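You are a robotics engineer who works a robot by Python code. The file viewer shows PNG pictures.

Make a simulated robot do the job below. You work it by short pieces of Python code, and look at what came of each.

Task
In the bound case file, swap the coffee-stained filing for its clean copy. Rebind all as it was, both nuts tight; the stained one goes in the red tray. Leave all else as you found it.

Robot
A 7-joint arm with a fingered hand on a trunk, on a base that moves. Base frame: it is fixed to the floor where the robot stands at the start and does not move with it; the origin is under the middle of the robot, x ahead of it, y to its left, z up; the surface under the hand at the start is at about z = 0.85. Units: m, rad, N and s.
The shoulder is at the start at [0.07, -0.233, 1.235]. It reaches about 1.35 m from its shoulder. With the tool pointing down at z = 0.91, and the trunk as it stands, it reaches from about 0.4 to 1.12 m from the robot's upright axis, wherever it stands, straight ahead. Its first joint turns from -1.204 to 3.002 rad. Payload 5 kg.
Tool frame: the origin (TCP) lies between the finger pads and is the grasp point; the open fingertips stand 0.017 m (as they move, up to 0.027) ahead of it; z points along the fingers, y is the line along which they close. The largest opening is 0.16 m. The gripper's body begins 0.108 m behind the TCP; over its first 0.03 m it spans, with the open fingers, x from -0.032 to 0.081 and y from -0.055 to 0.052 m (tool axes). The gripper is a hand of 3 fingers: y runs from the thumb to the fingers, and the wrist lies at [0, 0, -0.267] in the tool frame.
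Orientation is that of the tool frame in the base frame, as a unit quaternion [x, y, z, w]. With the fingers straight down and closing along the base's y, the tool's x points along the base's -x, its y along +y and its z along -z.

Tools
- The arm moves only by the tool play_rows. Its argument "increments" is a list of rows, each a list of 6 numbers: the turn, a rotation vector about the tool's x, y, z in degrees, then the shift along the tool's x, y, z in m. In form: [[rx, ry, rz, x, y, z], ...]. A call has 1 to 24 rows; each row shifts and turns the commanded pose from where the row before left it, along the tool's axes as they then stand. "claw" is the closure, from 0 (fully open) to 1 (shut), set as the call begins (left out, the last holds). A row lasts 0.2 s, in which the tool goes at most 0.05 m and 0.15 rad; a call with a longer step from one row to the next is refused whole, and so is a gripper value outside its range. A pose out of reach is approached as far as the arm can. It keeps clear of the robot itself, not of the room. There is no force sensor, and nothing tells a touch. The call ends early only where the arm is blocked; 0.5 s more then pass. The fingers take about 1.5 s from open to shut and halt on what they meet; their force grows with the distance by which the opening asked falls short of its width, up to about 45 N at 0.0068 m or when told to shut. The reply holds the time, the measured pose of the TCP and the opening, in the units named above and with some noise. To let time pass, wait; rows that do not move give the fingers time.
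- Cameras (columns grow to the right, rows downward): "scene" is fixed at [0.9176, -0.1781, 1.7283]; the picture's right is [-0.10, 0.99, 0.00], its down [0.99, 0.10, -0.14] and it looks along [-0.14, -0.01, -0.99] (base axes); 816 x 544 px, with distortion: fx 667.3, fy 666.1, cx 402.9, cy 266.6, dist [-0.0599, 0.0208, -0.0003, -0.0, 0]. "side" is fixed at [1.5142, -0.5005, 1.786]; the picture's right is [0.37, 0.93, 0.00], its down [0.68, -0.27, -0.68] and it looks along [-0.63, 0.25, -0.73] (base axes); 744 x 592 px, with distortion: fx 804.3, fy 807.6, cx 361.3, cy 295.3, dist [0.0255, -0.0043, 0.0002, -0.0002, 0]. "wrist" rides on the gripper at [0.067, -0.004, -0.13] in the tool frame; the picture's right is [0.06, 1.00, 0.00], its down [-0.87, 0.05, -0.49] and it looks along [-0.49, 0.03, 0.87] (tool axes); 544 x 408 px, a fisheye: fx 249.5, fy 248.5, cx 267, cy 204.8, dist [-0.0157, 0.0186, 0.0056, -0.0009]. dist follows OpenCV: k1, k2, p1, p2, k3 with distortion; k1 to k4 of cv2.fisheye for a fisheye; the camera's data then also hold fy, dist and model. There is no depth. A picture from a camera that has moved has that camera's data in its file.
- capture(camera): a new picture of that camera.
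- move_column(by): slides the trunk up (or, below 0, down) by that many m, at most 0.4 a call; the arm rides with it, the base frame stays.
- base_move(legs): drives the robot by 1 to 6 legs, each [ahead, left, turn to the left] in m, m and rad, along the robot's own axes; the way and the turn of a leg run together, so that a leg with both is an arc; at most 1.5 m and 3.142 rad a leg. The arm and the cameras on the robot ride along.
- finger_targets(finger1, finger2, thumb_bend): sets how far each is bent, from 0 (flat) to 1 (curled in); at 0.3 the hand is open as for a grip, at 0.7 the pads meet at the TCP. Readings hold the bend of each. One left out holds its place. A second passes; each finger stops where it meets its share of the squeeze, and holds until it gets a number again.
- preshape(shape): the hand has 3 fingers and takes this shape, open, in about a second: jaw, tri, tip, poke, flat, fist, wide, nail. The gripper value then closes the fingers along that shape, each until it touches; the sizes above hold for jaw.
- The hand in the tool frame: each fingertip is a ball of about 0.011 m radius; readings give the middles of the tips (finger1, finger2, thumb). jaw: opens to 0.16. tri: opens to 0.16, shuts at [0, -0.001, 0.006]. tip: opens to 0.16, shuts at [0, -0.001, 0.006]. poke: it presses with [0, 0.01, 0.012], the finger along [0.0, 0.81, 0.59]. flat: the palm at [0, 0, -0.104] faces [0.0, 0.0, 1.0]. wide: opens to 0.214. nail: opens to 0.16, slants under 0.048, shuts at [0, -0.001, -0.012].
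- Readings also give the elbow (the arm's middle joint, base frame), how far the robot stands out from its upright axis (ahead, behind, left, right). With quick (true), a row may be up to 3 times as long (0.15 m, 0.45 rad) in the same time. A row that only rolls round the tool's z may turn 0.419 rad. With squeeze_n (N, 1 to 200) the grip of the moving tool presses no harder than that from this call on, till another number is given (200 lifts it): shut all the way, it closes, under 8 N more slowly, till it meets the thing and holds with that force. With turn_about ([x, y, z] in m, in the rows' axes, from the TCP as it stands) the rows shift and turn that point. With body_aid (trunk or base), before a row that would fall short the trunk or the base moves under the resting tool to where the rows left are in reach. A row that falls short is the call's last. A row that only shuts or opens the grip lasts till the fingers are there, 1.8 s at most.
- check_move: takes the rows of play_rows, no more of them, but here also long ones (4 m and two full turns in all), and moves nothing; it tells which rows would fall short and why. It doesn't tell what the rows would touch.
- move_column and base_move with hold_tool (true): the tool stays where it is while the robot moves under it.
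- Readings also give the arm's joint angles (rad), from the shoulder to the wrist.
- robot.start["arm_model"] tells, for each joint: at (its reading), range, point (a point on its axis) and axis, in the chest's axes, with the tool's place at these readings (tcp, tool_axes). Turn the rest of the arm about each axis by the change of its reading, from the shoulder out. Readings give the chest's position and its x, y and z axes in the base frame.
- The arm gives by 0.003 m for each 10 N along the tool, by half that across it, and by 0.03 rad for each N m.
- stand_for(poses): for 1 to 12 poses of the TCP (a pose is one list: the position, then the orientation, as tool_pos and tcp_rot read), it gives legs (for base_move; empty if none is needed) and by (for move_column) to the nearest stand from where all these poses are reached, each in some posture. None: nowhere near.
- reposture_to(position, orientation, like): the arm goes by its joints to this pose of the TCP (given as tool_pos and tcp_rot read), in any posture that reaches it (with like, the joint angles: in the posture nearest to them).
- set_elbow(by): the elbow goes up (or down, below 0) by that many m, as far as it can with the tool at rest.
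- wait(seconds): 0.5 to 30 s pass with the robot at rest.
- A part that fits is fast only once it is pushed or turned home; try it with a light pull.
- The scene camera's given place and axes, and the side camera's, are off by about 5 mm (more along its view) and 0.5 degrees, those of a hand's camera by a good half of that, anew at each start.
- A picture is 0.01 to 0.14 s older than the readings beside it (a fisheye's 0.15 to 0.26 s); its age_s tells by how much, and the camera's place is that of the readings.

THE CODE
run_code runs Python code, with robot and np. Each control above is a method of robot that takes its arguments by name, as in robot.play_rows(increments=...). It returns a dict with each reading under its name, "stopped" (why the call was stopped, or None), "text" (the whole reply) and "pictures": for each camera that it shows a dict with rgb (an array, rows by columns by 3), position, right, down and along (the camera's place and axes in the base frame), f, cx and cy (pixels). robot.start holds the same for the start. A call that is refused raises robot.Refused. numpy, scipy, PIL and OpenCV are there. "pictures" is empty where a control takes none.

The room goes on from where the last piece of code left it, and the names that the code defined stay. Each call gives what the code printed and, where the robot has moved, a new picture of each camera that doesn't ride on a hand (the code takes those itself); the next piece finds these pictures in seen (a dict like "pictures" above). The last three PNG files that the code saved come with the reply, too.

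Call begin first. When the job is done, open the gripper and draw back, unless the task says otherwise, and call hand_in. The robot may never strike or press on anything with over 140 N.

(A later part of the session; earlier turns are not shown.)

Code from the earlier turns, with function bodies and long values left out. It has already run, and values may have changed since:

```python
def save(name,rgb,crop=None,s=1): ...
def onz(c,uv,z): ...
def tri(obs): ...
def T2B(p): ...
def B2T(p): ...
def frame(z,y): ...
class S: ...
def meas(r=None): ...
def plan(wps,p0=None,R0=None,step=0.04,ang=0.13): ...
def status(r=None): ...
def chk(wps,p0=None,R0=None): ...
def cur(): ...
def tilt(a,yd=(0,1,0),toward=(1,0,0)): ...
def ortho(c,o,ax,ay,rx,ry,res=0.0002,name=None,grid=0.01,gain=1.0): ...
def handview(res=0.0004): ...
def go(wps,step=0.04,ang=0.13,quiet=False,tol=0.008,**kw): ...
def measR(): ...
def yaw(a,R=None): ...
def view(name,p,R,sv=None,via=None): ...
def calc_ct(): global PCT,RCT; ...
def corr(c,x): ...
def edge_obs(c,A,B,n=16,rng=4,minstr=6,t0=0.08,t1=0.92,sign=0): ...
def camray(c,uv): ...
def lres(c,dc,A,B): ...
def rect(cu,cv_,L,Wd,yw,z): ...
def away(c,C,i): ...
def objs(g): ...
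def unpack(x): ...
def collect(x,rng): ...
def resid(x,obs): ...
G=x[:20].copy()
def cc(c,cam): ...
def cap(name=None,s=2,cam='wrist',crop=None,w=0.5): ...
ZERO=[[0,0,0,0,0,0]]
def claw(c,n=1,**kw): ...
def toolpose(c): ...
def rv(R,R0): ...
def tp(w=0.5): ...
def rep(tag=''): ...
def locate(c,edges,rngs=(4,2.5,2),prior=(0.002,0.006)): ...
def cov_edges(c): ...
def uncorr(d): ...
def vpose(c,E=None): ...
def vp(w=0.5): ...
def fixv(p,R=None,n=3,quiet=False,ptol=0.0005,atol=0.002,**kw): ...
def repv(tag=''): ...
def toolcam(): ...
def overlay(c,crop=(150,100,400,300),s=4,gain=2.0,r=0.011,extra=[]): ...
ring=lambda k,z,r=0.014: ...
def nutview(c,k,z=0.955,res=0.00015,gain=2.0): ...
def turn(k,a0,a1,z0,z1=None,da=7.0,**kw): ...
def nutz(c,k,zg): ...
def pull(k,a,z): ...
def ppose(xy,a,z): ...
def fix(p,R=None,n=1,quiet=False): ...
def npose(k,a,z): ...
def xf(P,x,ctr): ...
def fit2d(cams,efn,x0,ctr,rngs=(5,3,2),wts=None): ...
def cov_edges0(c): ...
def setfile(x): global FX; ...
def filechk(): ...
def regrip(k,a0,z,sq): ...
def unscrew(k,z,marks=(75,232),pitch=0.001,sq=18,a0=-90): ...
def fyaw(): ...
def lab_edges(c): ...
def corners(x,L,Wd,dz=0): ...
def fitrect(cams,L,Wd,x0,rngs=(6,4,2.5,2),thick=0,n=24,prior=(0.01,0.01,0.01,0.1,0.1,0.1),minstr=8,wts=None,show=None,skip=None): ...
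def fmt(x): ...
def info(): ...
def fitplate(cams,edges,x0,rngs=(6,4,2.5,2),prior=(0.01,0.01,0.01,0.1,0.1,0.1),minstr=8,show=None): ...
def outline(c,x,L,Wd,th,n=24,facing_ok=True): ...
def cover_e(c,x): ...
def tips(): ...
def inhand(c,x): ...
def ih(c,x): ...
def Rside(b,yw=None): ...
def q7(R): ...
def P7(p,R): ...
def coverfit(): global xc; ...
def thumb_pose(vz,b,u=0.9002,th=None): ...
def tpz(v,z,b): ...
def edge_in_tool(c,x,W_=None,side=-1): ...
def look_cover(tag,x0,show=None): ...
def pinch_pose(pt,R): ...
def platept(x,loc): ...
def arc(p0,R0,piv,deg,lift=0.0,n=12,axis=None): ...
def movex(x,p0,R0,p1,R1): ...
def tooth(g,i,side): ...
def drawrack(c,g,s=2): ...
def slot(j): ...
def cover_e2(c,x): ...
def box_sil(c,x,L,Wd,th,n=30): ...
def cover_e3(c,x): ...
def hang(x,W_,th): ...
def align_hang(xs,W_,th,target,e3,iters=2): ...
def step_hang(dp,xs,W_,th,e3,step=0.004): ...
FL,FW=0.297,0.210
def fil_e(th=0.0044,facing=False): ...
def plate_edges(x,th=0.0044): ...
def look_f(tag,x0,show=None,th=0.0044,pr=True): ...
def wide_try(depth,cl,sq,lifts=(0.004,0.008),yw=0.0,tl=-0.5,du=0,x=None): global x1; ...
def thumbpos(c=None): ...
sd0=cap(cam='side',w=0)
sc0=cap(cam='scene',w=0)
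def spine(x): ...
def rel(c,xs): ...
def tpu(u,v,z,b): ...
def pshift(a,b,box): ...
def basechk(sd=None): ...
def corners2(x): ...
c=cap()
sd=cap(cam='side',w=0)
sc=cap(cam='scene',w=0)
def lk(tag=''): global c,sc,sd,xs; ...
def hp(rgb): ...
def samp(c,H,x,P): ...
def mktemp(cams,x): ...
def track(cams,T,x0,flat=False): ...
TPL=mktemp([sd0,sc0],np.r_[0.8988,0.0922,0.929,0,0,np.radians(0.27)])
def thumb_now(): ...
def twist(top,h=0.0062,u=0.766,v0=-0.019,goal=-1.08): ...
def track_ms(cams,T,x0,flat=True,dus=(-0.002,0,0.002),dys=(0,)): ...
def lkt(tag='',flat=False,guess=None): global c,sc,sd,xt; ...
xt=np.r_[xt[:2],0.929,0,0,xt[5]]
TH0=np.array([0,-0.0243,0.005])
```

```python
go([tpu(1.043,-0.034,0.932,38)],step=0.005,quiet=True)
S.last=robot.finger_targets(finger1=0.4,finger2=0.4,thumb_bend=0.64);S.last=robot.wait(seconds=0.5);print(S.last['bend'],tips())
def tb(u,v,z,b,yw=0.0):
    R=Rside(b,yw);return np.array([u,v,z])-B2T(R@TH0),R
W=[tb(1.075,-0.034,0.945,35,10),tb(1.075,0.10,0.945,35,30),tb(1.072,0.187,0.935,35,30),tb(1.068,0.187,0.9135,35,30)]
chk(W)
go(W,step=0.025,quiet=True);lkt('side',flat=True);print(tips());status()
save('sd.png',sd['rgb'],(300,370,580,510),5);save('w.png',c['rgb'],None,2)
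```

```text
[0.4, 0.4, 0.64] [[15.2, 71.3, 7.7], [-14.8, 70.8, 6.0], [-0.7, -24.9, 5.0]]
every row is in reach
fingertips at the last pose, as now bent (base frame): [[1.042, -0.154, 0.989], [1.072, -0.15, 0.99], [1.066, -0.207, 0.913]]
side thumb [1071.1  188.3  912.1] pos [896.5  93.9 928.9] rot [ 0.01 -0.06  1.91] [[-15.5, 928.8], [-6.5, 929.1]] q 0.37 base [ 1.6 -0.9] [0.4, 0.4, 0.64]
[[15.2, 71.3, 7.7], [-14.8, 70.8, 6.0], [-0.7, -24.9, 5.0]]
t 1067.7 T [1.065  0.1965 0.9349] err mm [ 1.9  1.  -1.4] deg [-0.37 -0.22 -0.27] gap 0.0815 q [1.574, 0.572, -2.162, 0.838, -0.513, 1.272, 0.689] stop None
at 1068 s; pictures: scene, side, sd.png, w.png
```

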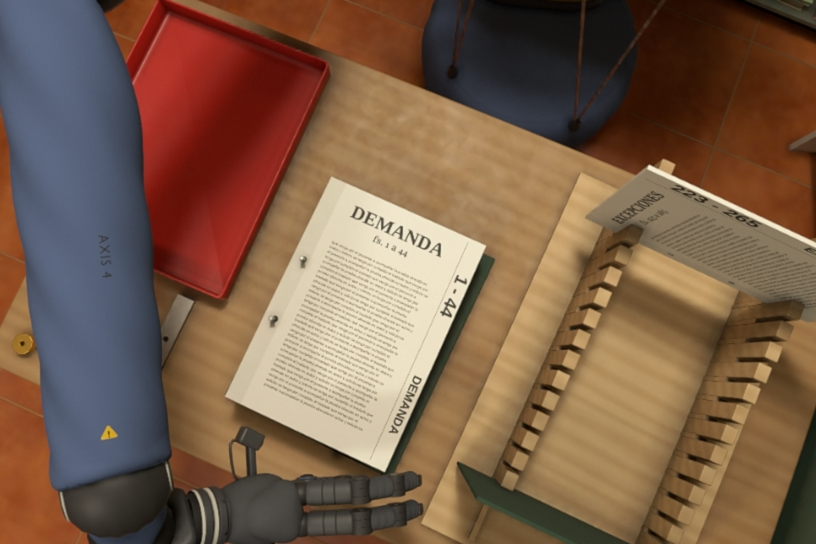

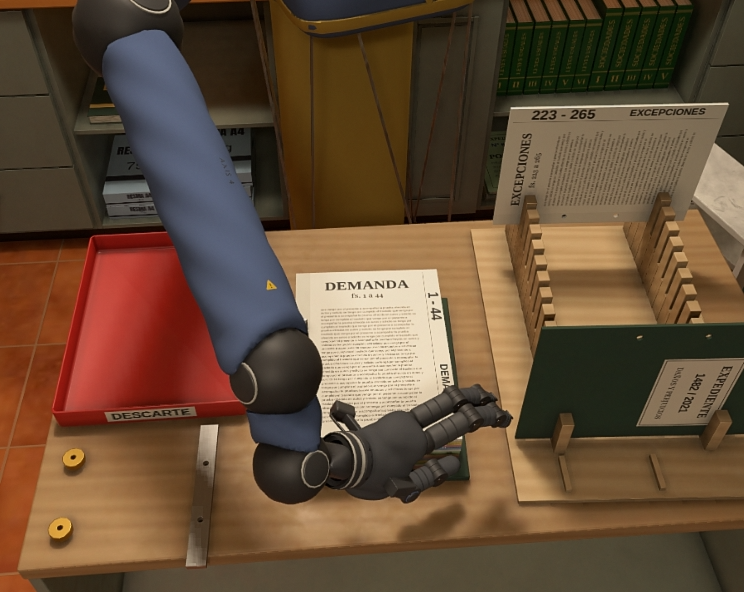

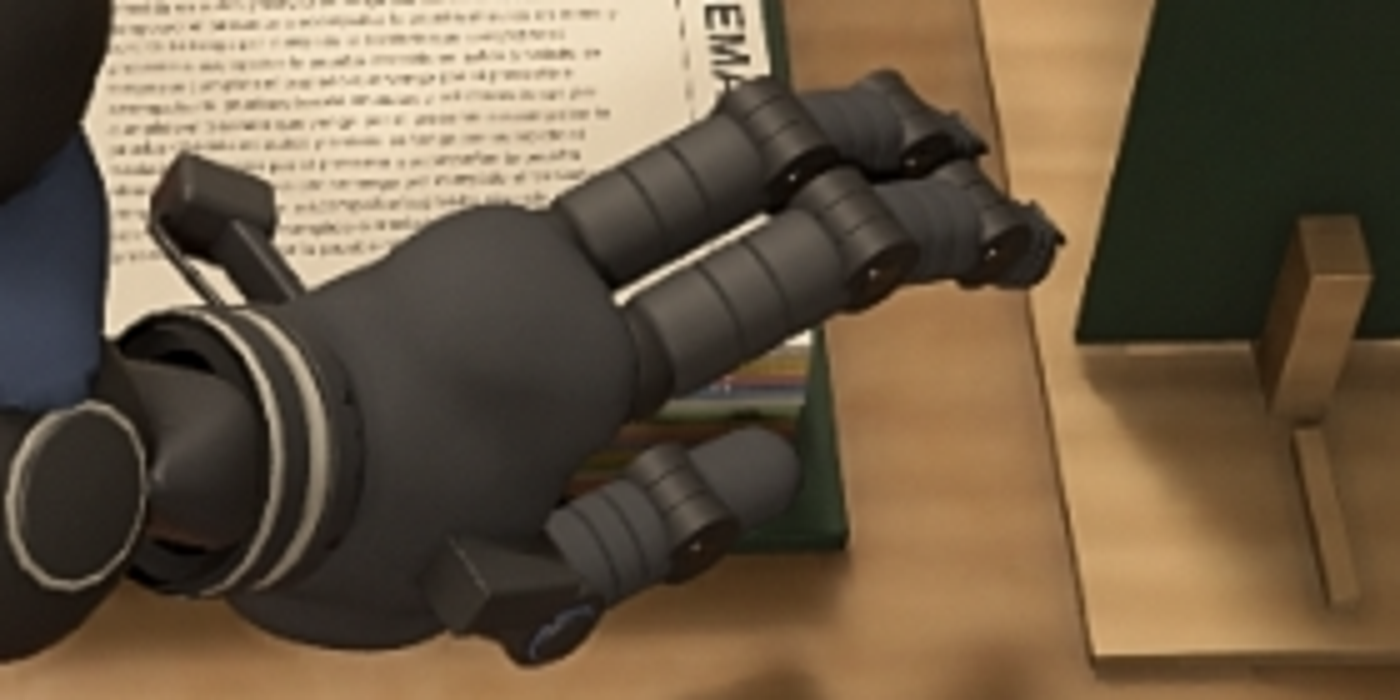

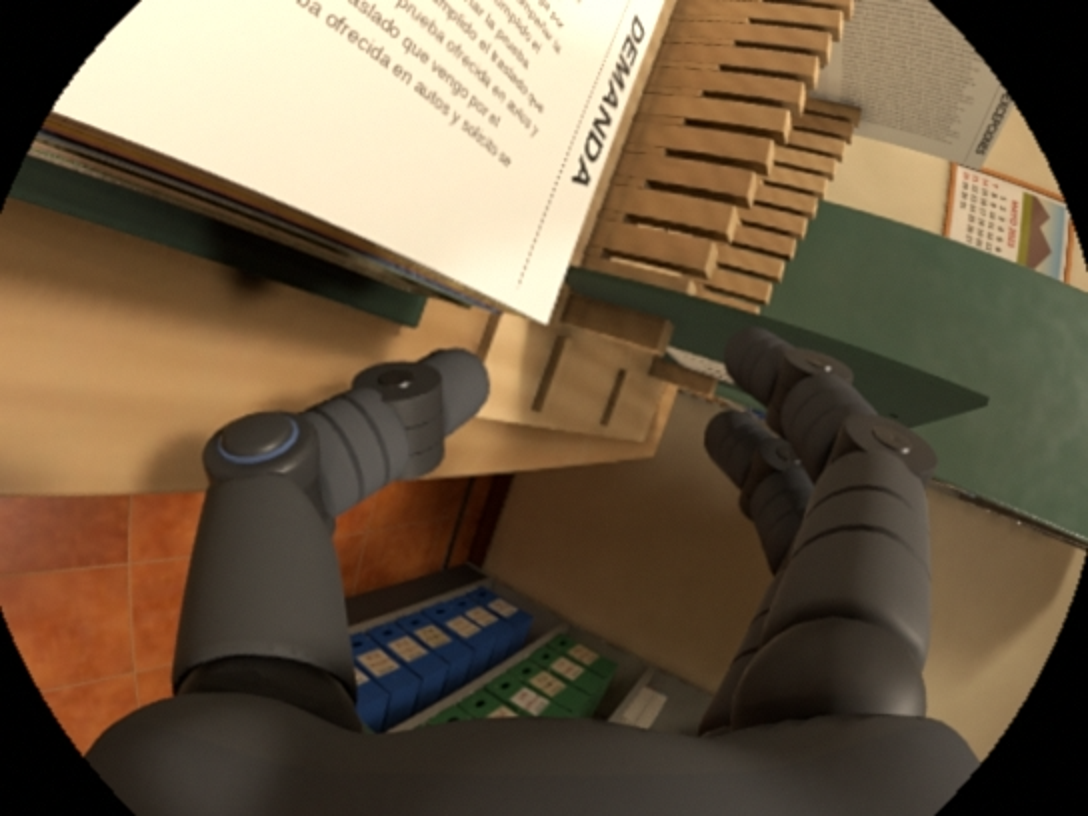

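```python
print(G,FX)
def base_e(c,x):
    return box_sil(c,x,G[2],G[3],0.013,n=40)
REF0=(sd0,sc0)
xb0=fitplate([sd0,sc0],base_e,np.r_[0.8998,0.0945,0.863,0,0,0.005],rngs=(3,2,2),prior=(0.01,0.01,0.0002,0.0005,0.0005,0.1),minstr=6,show='b.png');print(fmt(xb0),info())
XB=[xb0.copy()]
def basefit(cams=None):
    cams=cams or [cap(cam='side',w=0),cap(cam='scene',w=0)]
    XB[0]=fitplate(cams,base_e,np.r_[XB[0][:2],0.863,0,0,XB[0][5]],rngs=(3,2,2),prior=(0.01,0.01,0.0002,0.0005,0.0005,0.1),minstr=6)
    d=XB[0]-xb0;return np.round([d[0]*1000,d[1]*1000,np.degrees(d[5])],2)
print(basefit(),info())
```

```text
[ 0.8997  0.0686  0.3106  0.2241 -0.0045  0.9329  0.8501  0.0865  0.1007  0.1406  0.8995 -0.0239  0.1995  0.0244 -0.0044  0.9412  0.838   0.4336  0.0132
  0.8601] [0.0004 0.0223 0.0053]
pos [901.6  94.6 865.3] rot [-0.   -0.07  0.2 ] sd [0.08 0.07 0.14] [0.03 0.03 0.04] inl 108/193
[-2.88 -1.24 -0.15] sd [0.13 0.13 0.17] [0.03 0.03 0.06] inl 31/106
at 1068 s; pictures: b.png
```

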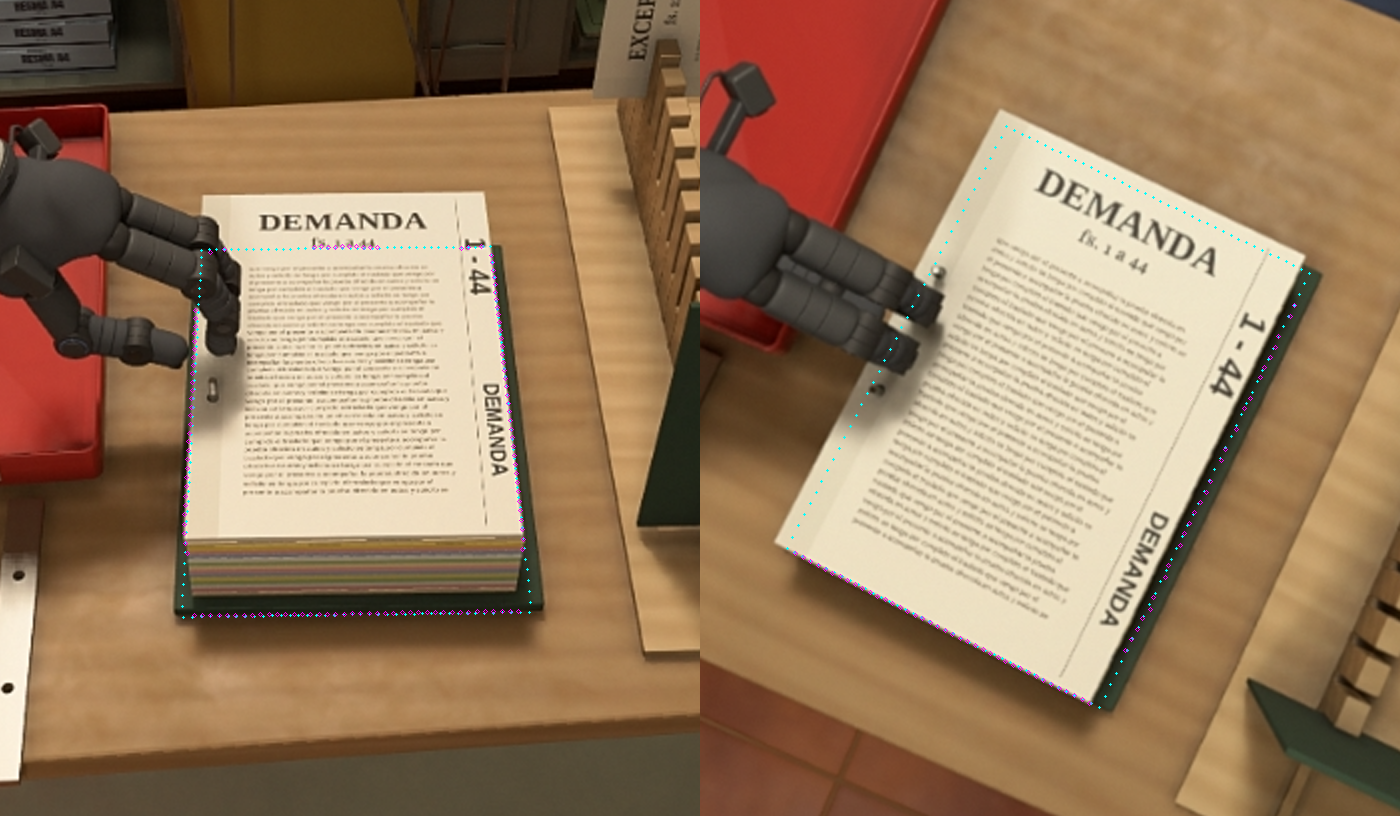

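```python
for cam_,uv in ((sd0,(284.0,480.0)),(sd0,(467.8,477.4)),(sd0,(447.3,298.5)),(sc0,(494.0,259.0)),(sc0,(389.5,477.5))):
    print(np.round(B2T(onz(cam_,np.array(uv),0.863))*1000,1))
def base_e2(L,W_):
    def f(c,x):
        E=box_sil(c,x,L,W_,0.013,n=40);out=[]
        side=B2T(c['position'])[0]>1.3
        for A,B,n in E:
            m=(A+B)/2
            if m[1]>0.1: out.append((A,B,n))
            elif side and (m[0]>0.1 or m[1]<-0.1): out.append((A,B,n))
        return out
    return f
for L,W_ in ((0.321,0.234),(0.321,0.236),(0.317,0.232)):
    x=fitplate([sd0,sc0],base_e2(L,W_),np.r_[0.8998,0.0945,0.863,0,0,0.005],rngs=(2,2,1.5),prior=(0.01,0.01,0.0002,0.0005,0.0005,0.1),minstr=6,show='b.png');print(L,W_,fmt(x),info())
```

```text
[1058.2  -21.1  863. ]
[1057.2  215.5  863. ]
[744.4 215.6 863. ]
[742.3 213.8 863. ]
[1054.8  215.9  863. ]
0.321 0.234 pos [899.8  93.4 863. ] rot [-0.   -0.    0.22] sd [10.   0.1  0.2] [0.03 0.03 0.06] inl 37/38
0.321 0.236 pos [899.8  94.4 863. ] rot [-0.   -0.    0.22] sd [10.   0.1  0.2] [0.03 0.03 0.06] inl 37/38
0.317 0.232 pos [899.8  96.5 863. ] rot [0.   0.   0.32] sd [10.    0.11  0.2 ] [0.03 0.03 0.08] inl 33/36
at 1068 s; pictures: b.png
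```

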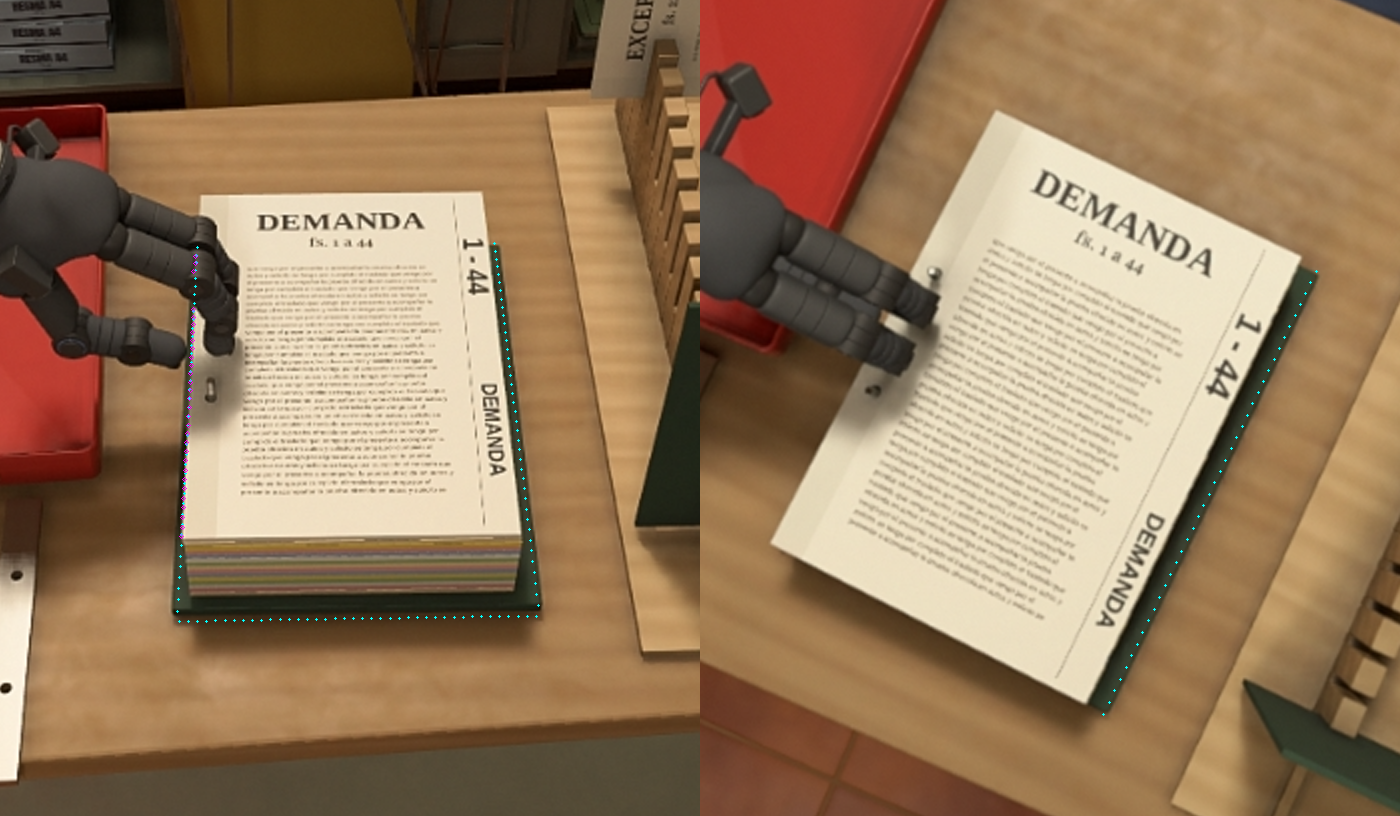

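```python
XB0=np.r_[0.9003,0.097,0.863,0,0,0.0]
def band(u0,u1,v0,v1,s=0.001):
    U,V=np.meshgrid(np.arange(u0,u1,s),np.arange(v0,v1,s));return np.c_[U.ravel()-XB0[0],V.ravel()-XB0[1],np.zeros(U.size)]
Psd=np.r_[band(0.738,1.06,0.213,0.220),band(1.054,1.074,-0.026,0.22),band(1.0,1.055,-0.026,-0.019)];Psc=np.r_[band(0.737,1.06,0.211,0.220),band(0.737,0.748,0.206,0.212)]
TB=[(P,samp(c_,hp(c_['rgb']),XB0,P)) for c_,P in ((sd0,Psd),(sc0,Psc))]
XB=[XB0.copy()]
def basefit(cams=None):
    cams=cams or [cap(cam='side',w=0),cap(cam='scene',w=0)];q=getattr(S,'tq',0)
    XB[0]=track(cams,TB,XB[0],flat=True);S.bq=S.tq;S.tq=q
    d=XB[0]-XB0;return np.round([d[0]*1000,d[1]*1000,np.degrees(d[5])],2)
def lkt(tag='',flat=False,guess=None):
    global xt,c,sd,sc
    c=cap();sd=cap(cam='side',w=0);sc=cap(cam='scene',w=0);x0=xt if guess is None else guess
    xt=track([sd,sc],TPL,x0,flat=flat)
    if S.tq>0.7: xt=track_ms([sd,sc],TPL,x0,flat=flat,dus=(0,0.002,-0.002,0.004,-0.004))
    p,R=toolpose(c);p2,R2=meas();S.th=B2T((p+R@TH0+p2+R2@TH0)/2)
    cs=[np.round(platept(xt,[a*0.1485,b*FW/2,0])*1000,1).tolist() for a,b in((-1,-1),(1,-1),(1,1))]
    print(tag,'thumb',np.round(S.th*1000,1),tips()[2][1:],fmt(xt),cs,'q',round(S.tq,2),'base',basefit([sd,sc]))
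print(basefit(),S.bq)
xt=np.r_[xt[:2],0.929,0,0,xt[5]]
fix(*tb(1.060,0.187,0.9135,35,30),n=2,quiet=True)
for u in (1.056,1.054,1.052,1.051):
    go([tb(u,0.187,0.9135,35,30)],step=0.002,quiet=True);lkt(u,flat=True)
save('w.png',c['rgb'],(120,80,370,260),4)
```

```text
[-0.24  0.81  0.25] 0.5432258223820101
1.056 thumb [1055.8  188.   913.5] [-24.9, 5.0] pos [896.5  93.9 929. ] rot [0.  0.  1.9] [[751.6, -15.9, 929.0], [1048.4, -6.1, 929.0], [1041.4, 203.8, 929.0]] q 0.38 base [0.   0.8  0.25]
1.054 thumb [1054.7  189.4  914.3] [-24.9, 5.0] pos [896.5  93.9 929. ] rot [0.   0.   1.91] [[751.6, -15.9, 929.0], [1048.4, -6.1, 929.0], [1041.4, 203.8, 929.0]] q 0.39 base [0.03 0.81 0.26]
1.052 thumb [1055.   189.7  914.3] [-24.9, 5.0] pos [896.4  93.9 929. ] rot [0.   0.   1.94] [[751.6, -16.0, 929.0], [1048.4, -6.0, 929.0], [1041.3, 203.9, 929.0]] q 0.39 base [0.05 0.82 0.27]
1.051 thumb [1054.3  188.3  914. ] [-24.9, 5.0] pos [896.4  93.9 929. ] rot [0.   0.   1.94] [[751.6, -16.0, 929.0], [1048.4, -6.0, 929.0], [1041.3, 203.9, 929.0]] q 0.39 base [0.06 0.81 0.26]
at 1074 s; pictures: scene, side, w.png
```

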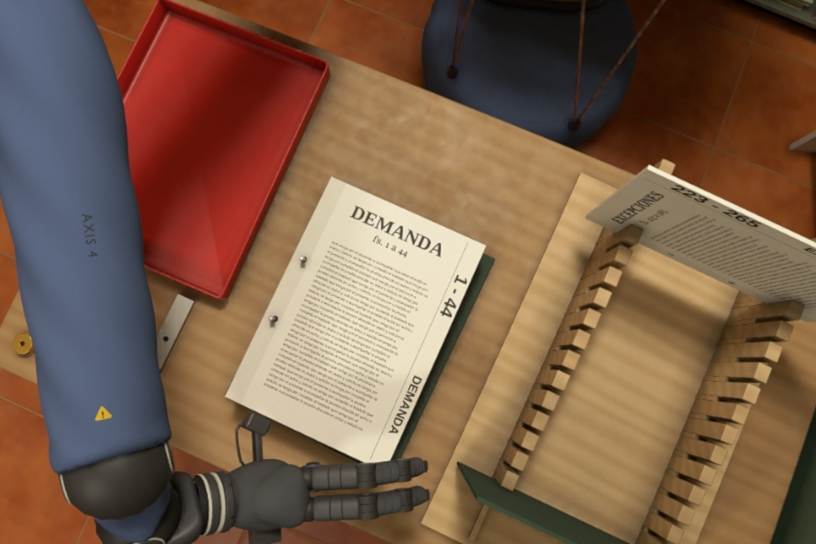

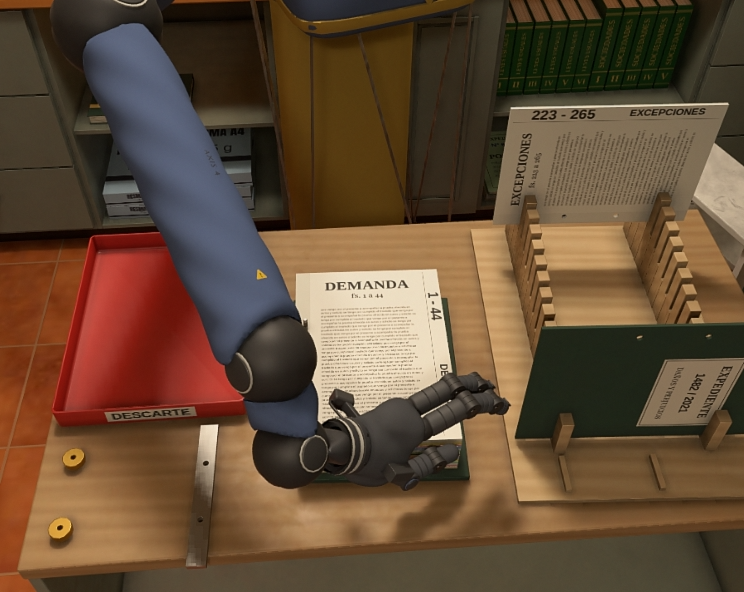

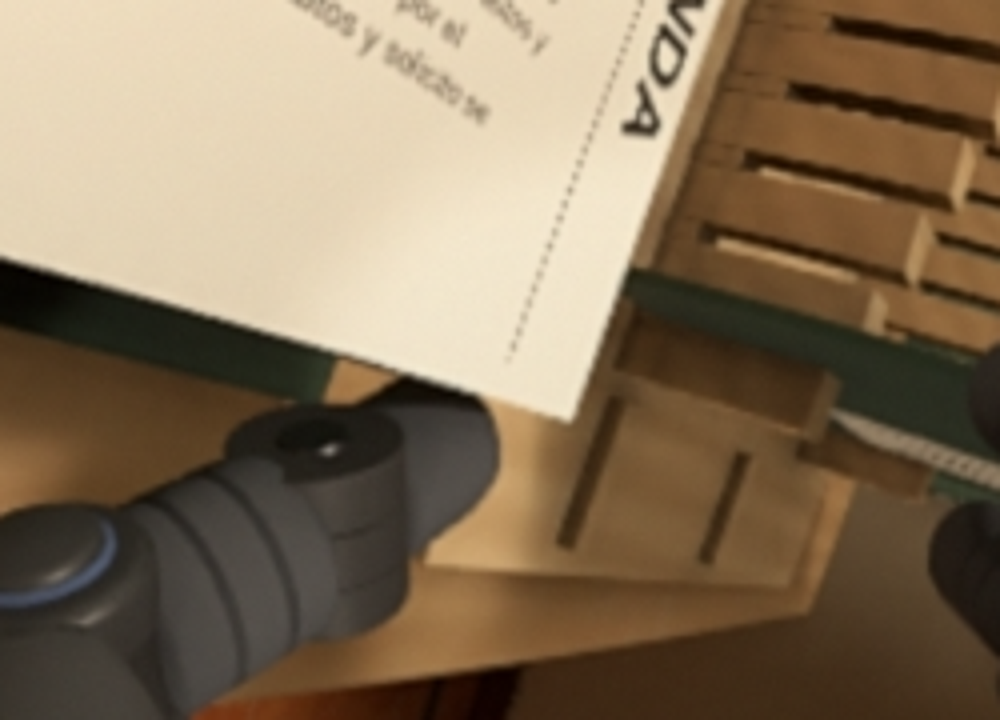

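```python
go([tb(1.075,0.187,0.9135,35,30),tb(1.105,0.16,0.92,35,20)],step=0.01,quiet=True);lkt('back',flat=True)
save('w.png',c['rgb'],(60,0,400,240),4)
go([tb(1.09,0.05,0.945,35,10),tb(1.06,-0.036,0.955,45,0)],step=0.025,quiet=True);lkt('away',flat=True)
save('sd.png',sd['rgb'],(270,420,490,500),7);save('sc.png',sc['rgb'],(330,420,430,500),8)
```

```text
back thumb [1105.9  160.   920.8] [-24.9, 5.0] pos [896.6  93.9 929. ] rot [0.   0.   1.88] [[751.6, -15.9, 929.0], [1048.4, -6.1, 929.0], [1041.5, 203.8, 929.0]] q 0.35 base [-0.14  0.88  0.28]
away thumb [1060.1  -36.3  952.7] [-24.9, 5.0] pos [896.6  93.9 929. ] rot [0.   0.   1.87] [[751.6, -15.9, 929.0], [1048.4, -6.1, 929.0], [1041.5, 203.7, 929.0]] q 0.35 base [-0.11  0.88  0.27]
at 1079 s; pictures: scene, side, w.png, sd.png, sc.png
```

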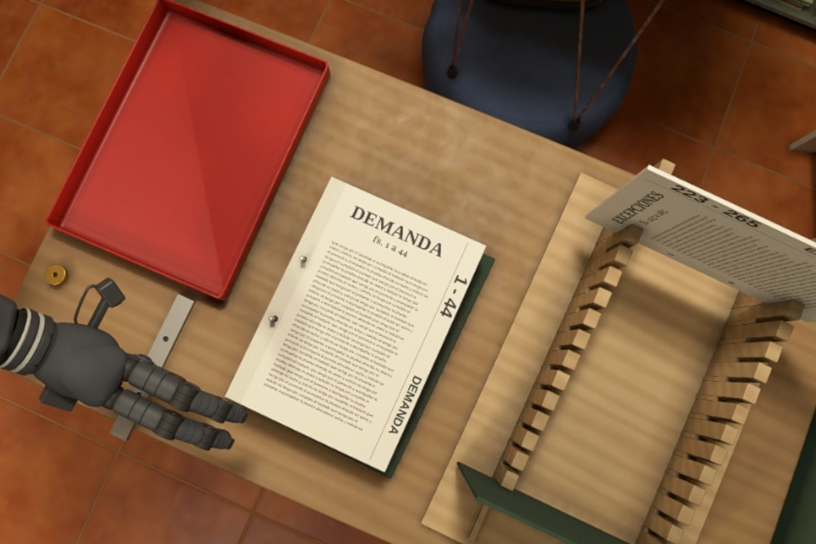

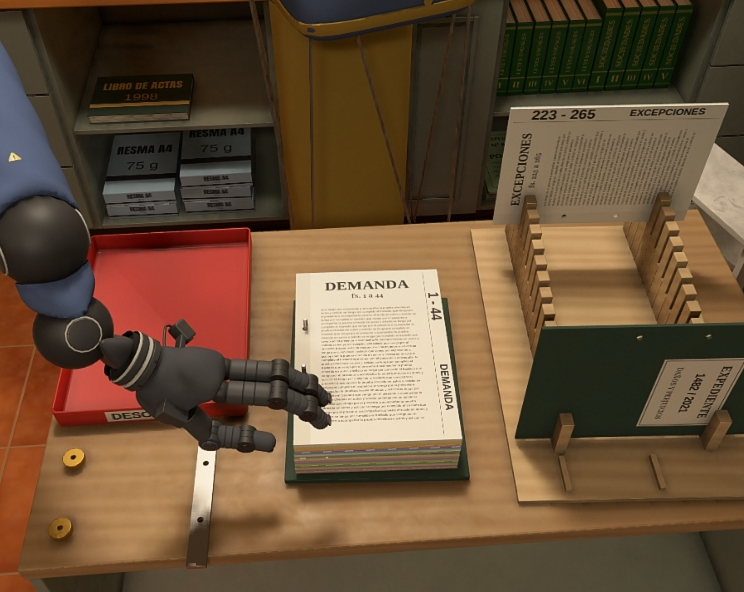

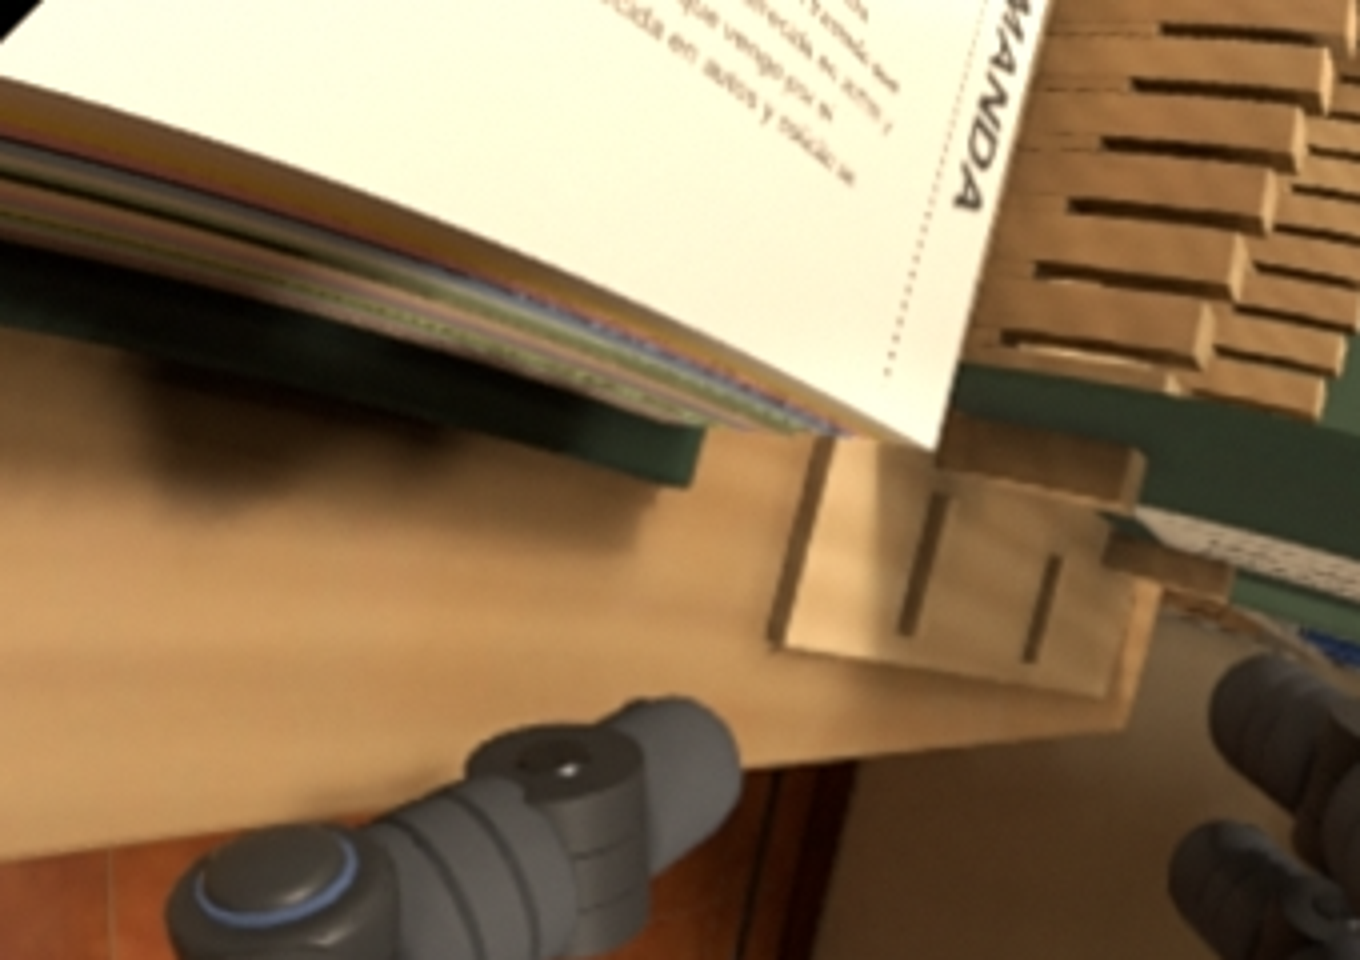

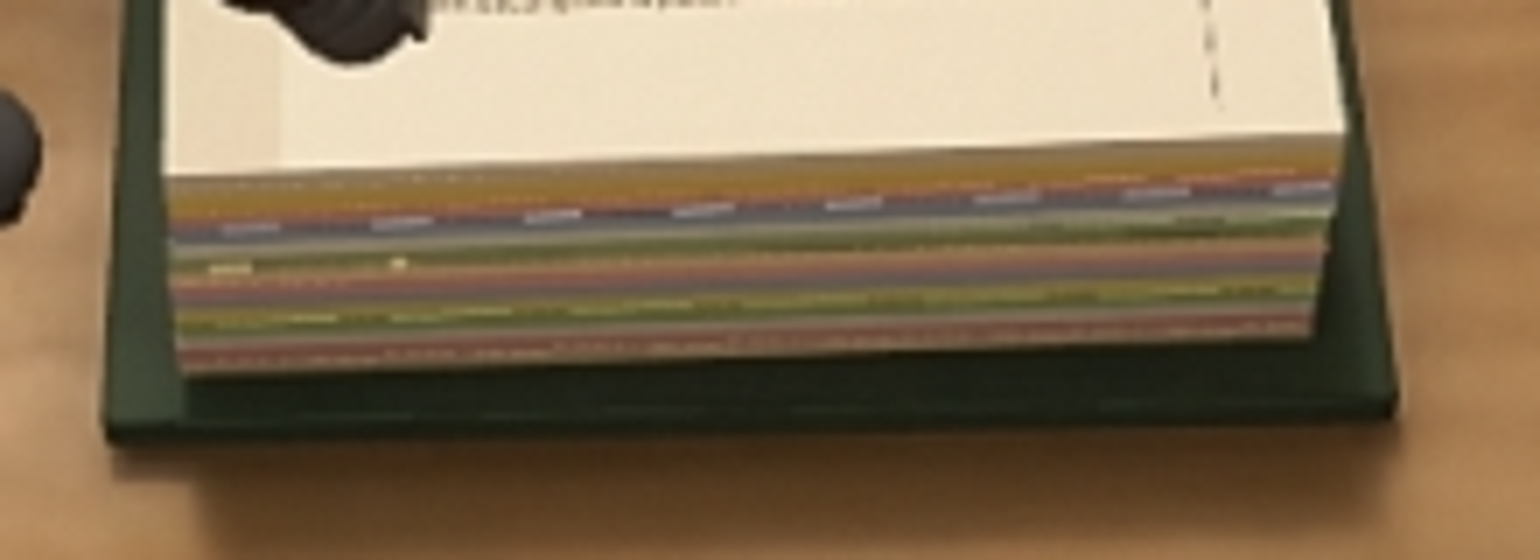

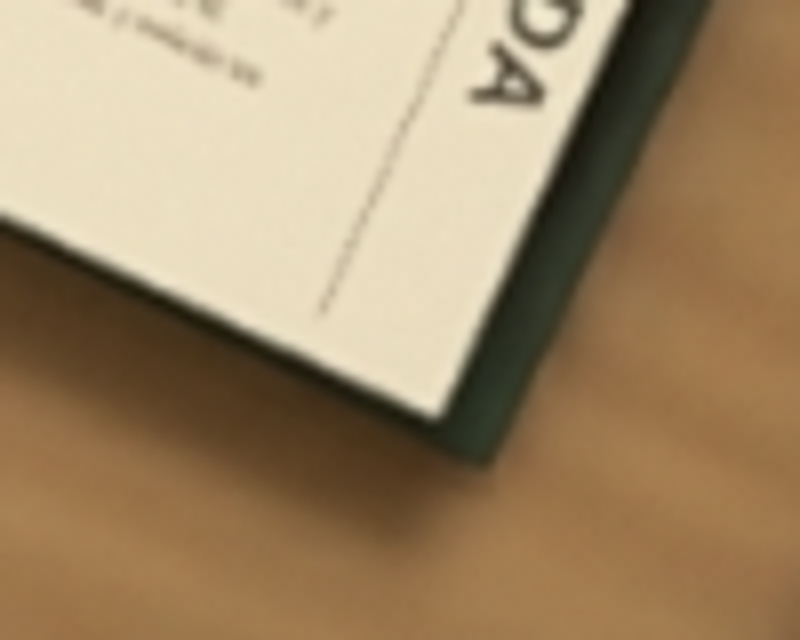

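```python
W=[tb(1.0,-0.04,0.975,55,0),tb(0.80,-0.02,0.985,72,-40),tb(0.725,0.10,0.96,75,-90),tb(0.728,0.10,0.9365,75,-90)]
chk(W);go(W,step=0.03,quiet=True);status()
def farfore(x): return platept(x,[FL/2,0.092,0])[0]*1000
def twist2(top,h=0.0068,v=0.10,goal=1052.6,umax=0.7505):
    fix(*tb(0.733,v,top+h,75,-90),n=2,quiet=True);lkt('pre',flat=True)
    u=0.741
    while u<umax:
        go([tb(u,v,top+h,75,-90)],step=0.0015,quiet=True);lkt(round(u,4),flat=True);y=farfore(xt);print('     far edge',round(y,1))
        if y>goal: break
        u+=np.clip((goal+0.5-y)*0.00045,0.0008,0.003)
    go([tb(0.730,v,top+h+0.002,75,-90)],step=0.004,quiet=True);lkt('done',flat=True);print('     far edge',round(farfore(xt),1))
twist2(0.929)
save('sd.png',sd['rgb'],(270,420,490,500),7);save('w.png',c['rgb'],None,2)
```

```text
would fall short: row 3, 4 (row 3: joint 5, 7 at its end (1 is at the shoulder); short by 0.028 m and 0.192 rad; another posture of the arm reaches the last pose; with body_aid the robot looks for a place from which the rows are in reach)
fingertips at the last pose, as now bent (base frame): [[0.808, -0.186, 0.959], [0.797, -0.214, 0.96], [0.717, -0.167, 0.937]]
STOPPED/SHORT t: 1083.2
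tool_pos: [0.7394, -0.1991, 0.9766]
tcp_rot: [0.758, 0.638, 0.091, 0.1]
finger_gap: 0.0814
shape: fingers
bend: [0.4, 0.4, 0.64]
fingertips: [[0.0152, 0.0713, 0.0077], [-0.0148, 0.0708, 0.006], [-0.0007, -0.0249, 0.005]]
joint angles: [1.63, 0.939, -1.681, 2.231, -1.464, -0.279, 3.026]
elbow: [0.5096, -0.5838, 1.3645]
out of reach, approached as far as the arm can: row 16 (row 16: joint 5, 7 at its end (1 is at the shoulder); short by 0.01 m and 0.07 rad)
joints allow a turn about the tool's z of: [0.0, -5.934]
trunk travel left (down, up): [-0.735, 0.205]
robot x, y, heading: [0.0799, 0.081, -0.001]
stands out: [0.748, 0.28, 0.28, 0.753]
chest position: [0.0864, 0.0754, 1.3436]
chest axes: [[1.0, -0.0011, -0.0039], [0.0011, 1.0, 0.0044], [0.0039, -0.0044, 1.0]]
t 1083.2 T [0.7617 0.0785 0.9766] err mm [ 11.5 -21.5  29. ] deg [ 0.64 -0.47 11.21] gap 0.0814 q [1.63, 0.939, -1.681, 2.231, -1.464, -0.279, 3.026] stop None
Traceback (most recent call last):
  File "code105", line 2, in <module>
    chk(W);go(W,step=0.03,quiet=True);status()
           ~~^^^^^^^^^^^^^^^^^^^^^^^^
  File "code10", line 10, in go
    print('STOPPED/SHORT',r['text']);status(r);S.p,S.R=meas(r);raise RuntimeError('move ended early')
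                                                               ^^^^^^^^^^^^^^^^^^^^^^^^^^^^^^^^^^^^^^
RuntimeError: move ended early
at 1083 s; pictures: scene, side
```

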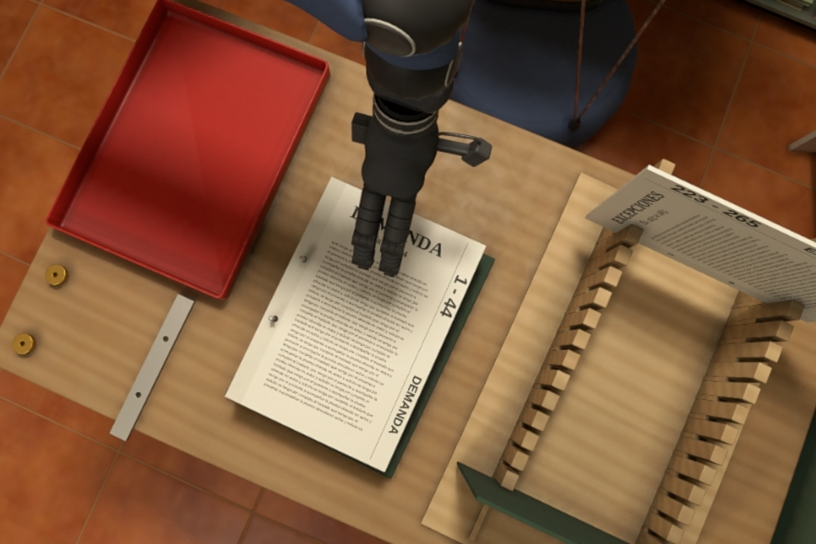

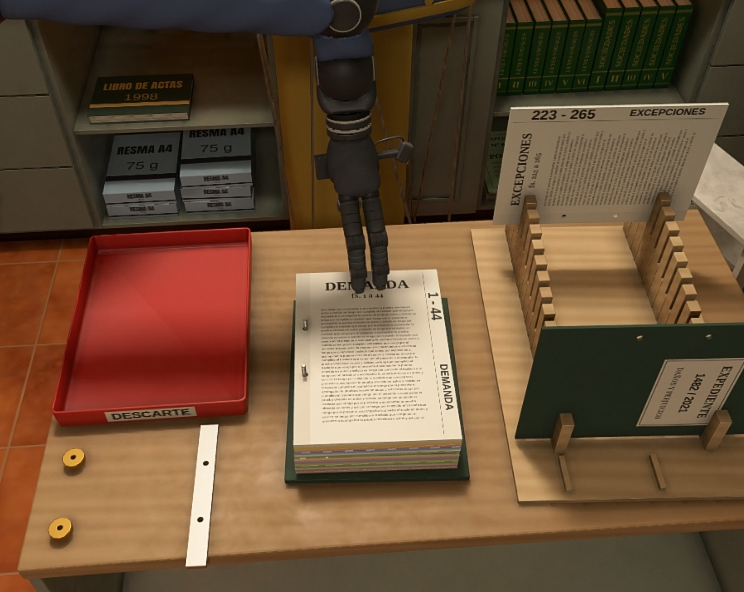

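```python
def gos(W,**kw):
    rows,_=plan([(T2B(p),R) for p,R in W],step=0.5,ang=1.0)
    r=robot.check_move(increments=rows[:24])
    if 'every row is in reach' not in r['text']: print(r['text']);raise RuntimeError('not in reach')
    return go(W,**kw)
TWB,TWY=80,-58
gos([tb(0.728,0.08,0.975,TWB,TWY),tb(0.726,0.10,0.96,TWB,TWY),tb(0.728,0.10,0.9365,TWB,TWY)],step=0.03)
def twist2(top,h=0.0068,v=0.10,goal=1052.6,umax=0.7505):
    fix(*tb(0.733,v,top+h,TWB,TWY),n=2,quiet=True);lkt('pre',flat=True)
    u=0.741
    while u<umax:
        go([tb(u,v,top+h,TWB,TWY)],step=0.0015,quiet=True);lkt(round(u,4),flat=True);y=farfore(xt);print('     far edge',round(y,1))
        if y>goal: break
        u+=np.clip((goal+0.5-y)*0.00045,0.0008,0.003)
    go([tb(0.730,v,top+h+0.002,TWB,TWY)],step=0.004,quiet=True);lkt('done',flat=True);print('     far edge',round(farfore(xt),1))
twist2(0.929)
save('sd.png',sd['rgb'],(270,420,490,500),7);save('w.png',c['rgb'],None,2)
```

```text
t 1084.8 T [0.7493 0.1089 0.9456] err mm [ 1.8 -3.3 -0. ] deg [-0.31 -0.09  0.01] gap 0.0814 q [1.782, 0.86, -1.965, 2.171, -1.227, -0.176, 2.653] stop None
pre thumb [733.7 101.9 936.6] [-24.9, 5.0] pos [896.6  93.9 929. ] rot [0.   0.   1.87] [[751.6, -15.9, 929.0], [1048.4, -6.1, 929.0], [1041.5, 203.7, 929.0]] q 0.48 base [-0.13  0.86  0.28]
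0.741 thumb [741.6 101.1 937.1] [-22.8, 5.2] pos [896.7  94.  929. ] rot [0.   0.   1.83] [[751.6, -15.7, 929.0], [1048.4, -6.2, 929.0], [1041.8, 203.6, 929.0]] q 0.5 base [-0.12  0.86  0.28]
Traceback (most recent call last):
  File "code106", line 16, in <module>
    twist2(0.929)
    ~~~~~~^^^^^^^
  File "code106", line 12, in twist2
    go([tb(u,v,top+h,TWB,TWY)],step=0.0015,quiet=True);lkt(round(u,4),flat=True);y=farfore(xt);print('     far edge',round(y,1))
                                                                                   ^^^^^^^
NameError: name 'farfore' is not defined
at 1089 s; pictures: scene, side
```

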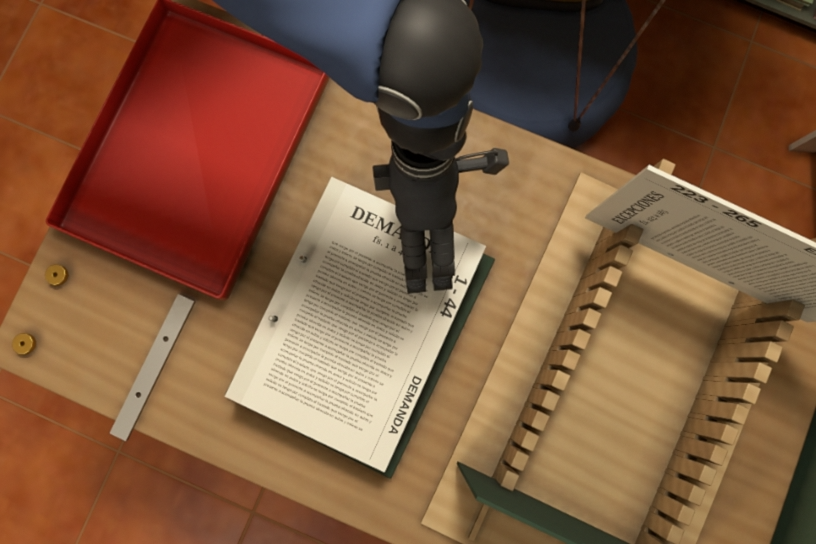

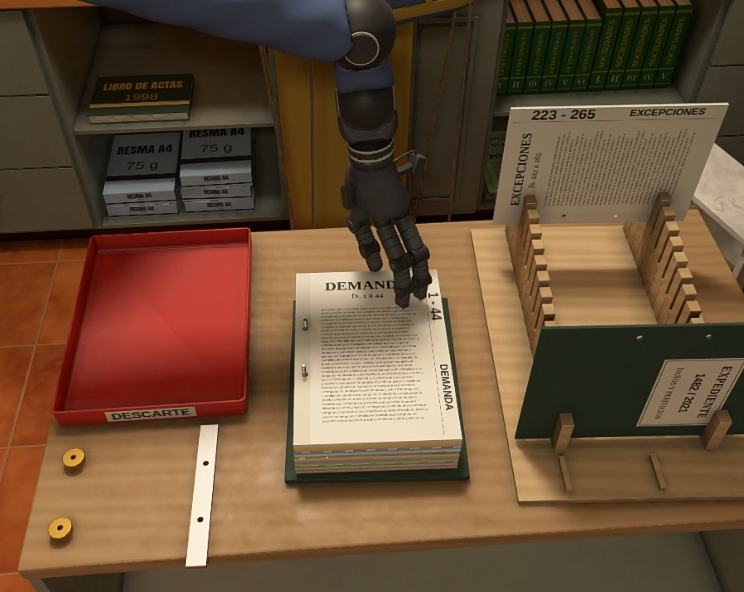

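```python
def farfore(x): return platept(x,[FL/2,0.092,0])[0]*1000
TH0=np.array([0,-0.0236,0.005])
def twist2(top,h=0.0064,v=0.10,goal=1052.6,umax=0.7515,u=0.741,pre=True):
    if pre: fix(*tb(0.733,v,top+h,TWB,TWY),n=2,quiet=True);lkt('pre',flat=True)
    while u<umax:
        go([tb(u,v,top+h,TWB,TWY)],step=0.0015,quiet=True);lkt(round(u,4),flat=True);y=farfore(xt);print('     far edge',round(y,1))
        if y>goal: break
        u+=np.clip((goal+0.5-y)*0.00045,0.0008,0.003)
    go([tb(0.730,v,top+h+0.002,TWB,TWY)],step=0.004,quiet=True);lkt('done',flat=True);print('     far edge',round(farfore(xt),1))
twist2(0.929,h=0.006,u=0.7425,pre=False)
save('sd.png',sd['rgb'],(270,420,490,500),7);save('w.png',c['rgb'],None,2)
```

```text
0.7425 thumb [742.4 102.1 936.8] [-20.8, 4.9] pos [899.3  94.3 929. ] rot [0.   0.   1.35] [[753.4, -14.2, 929.0], [1050.3, -7.1, 929.0], [1045.3, 202.8, 929.0]] q 0.46 base [-0.12  0.91  0.25]
     far edge 1045.6
0.7455 thumb [745.8 101.1 936. ] [-22.9, 4.1] pos [899.9  94.3 929. ] rot [0.   0.   1.01] [[753.3, -13.3, 929.0], [1050.2, -8.0, 929.0], [1046.5, 201.9, 929.0]] q 0.48 base [-0.1   0.94  0.24]
     far edge 1046.7
0.7484 thumb [747.2 101.3 934.5] [-23.6, 0.7] pos [901.2  93.9 929. ] rot [0.   0.   0.17] [[753.0, -11.6, 929.0], [1050.0, -10.7, 929.0], [1049.4, 199.3, 929.0]] q 0.54 base [-0.13  0.96  0.24]
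     far edge 1049.5
0.75 thumb [749.9 100.7 935.4] [-26.5, 3.8] pos [901.4  93.9 929. ] rot [0.   0.   0.06] [[753.0, -11.3, 929.0], [1050.0, -11.0, 929.0], [1049.8, 199.0, 929.0]] q 0.51 base [-0.12  0.96  0.24]
     far edge 1049.8
0.7515 thumb [752. 101. 937.] [-23.5, 2.1] pos [903.  94. 929.] rot [ 0.    0.   -0.94] [[752.8, -8.5, 929.0], [1049.8, -13.4, 929.0], [1053.3, 196.6, 929.0]] q 0.49 base [-0.1   0.99  0.2 ]
     far edge 1053.0
done thumb [730.3 100.7 937.7] [-23.8, 4.5] pos [902.9  94.  929. ] rot [ 0.   0.  -0.9] [[752.8, -8.7, 929.0], [1049.8, -13.3, 929.0], [1053.1, 196.7, 929.0]] q 0.47 base [-0.09  1.02  0.19]
     far edge 1052.9
at 1098 s; pictures: scene, side, sd.png, w.png
```

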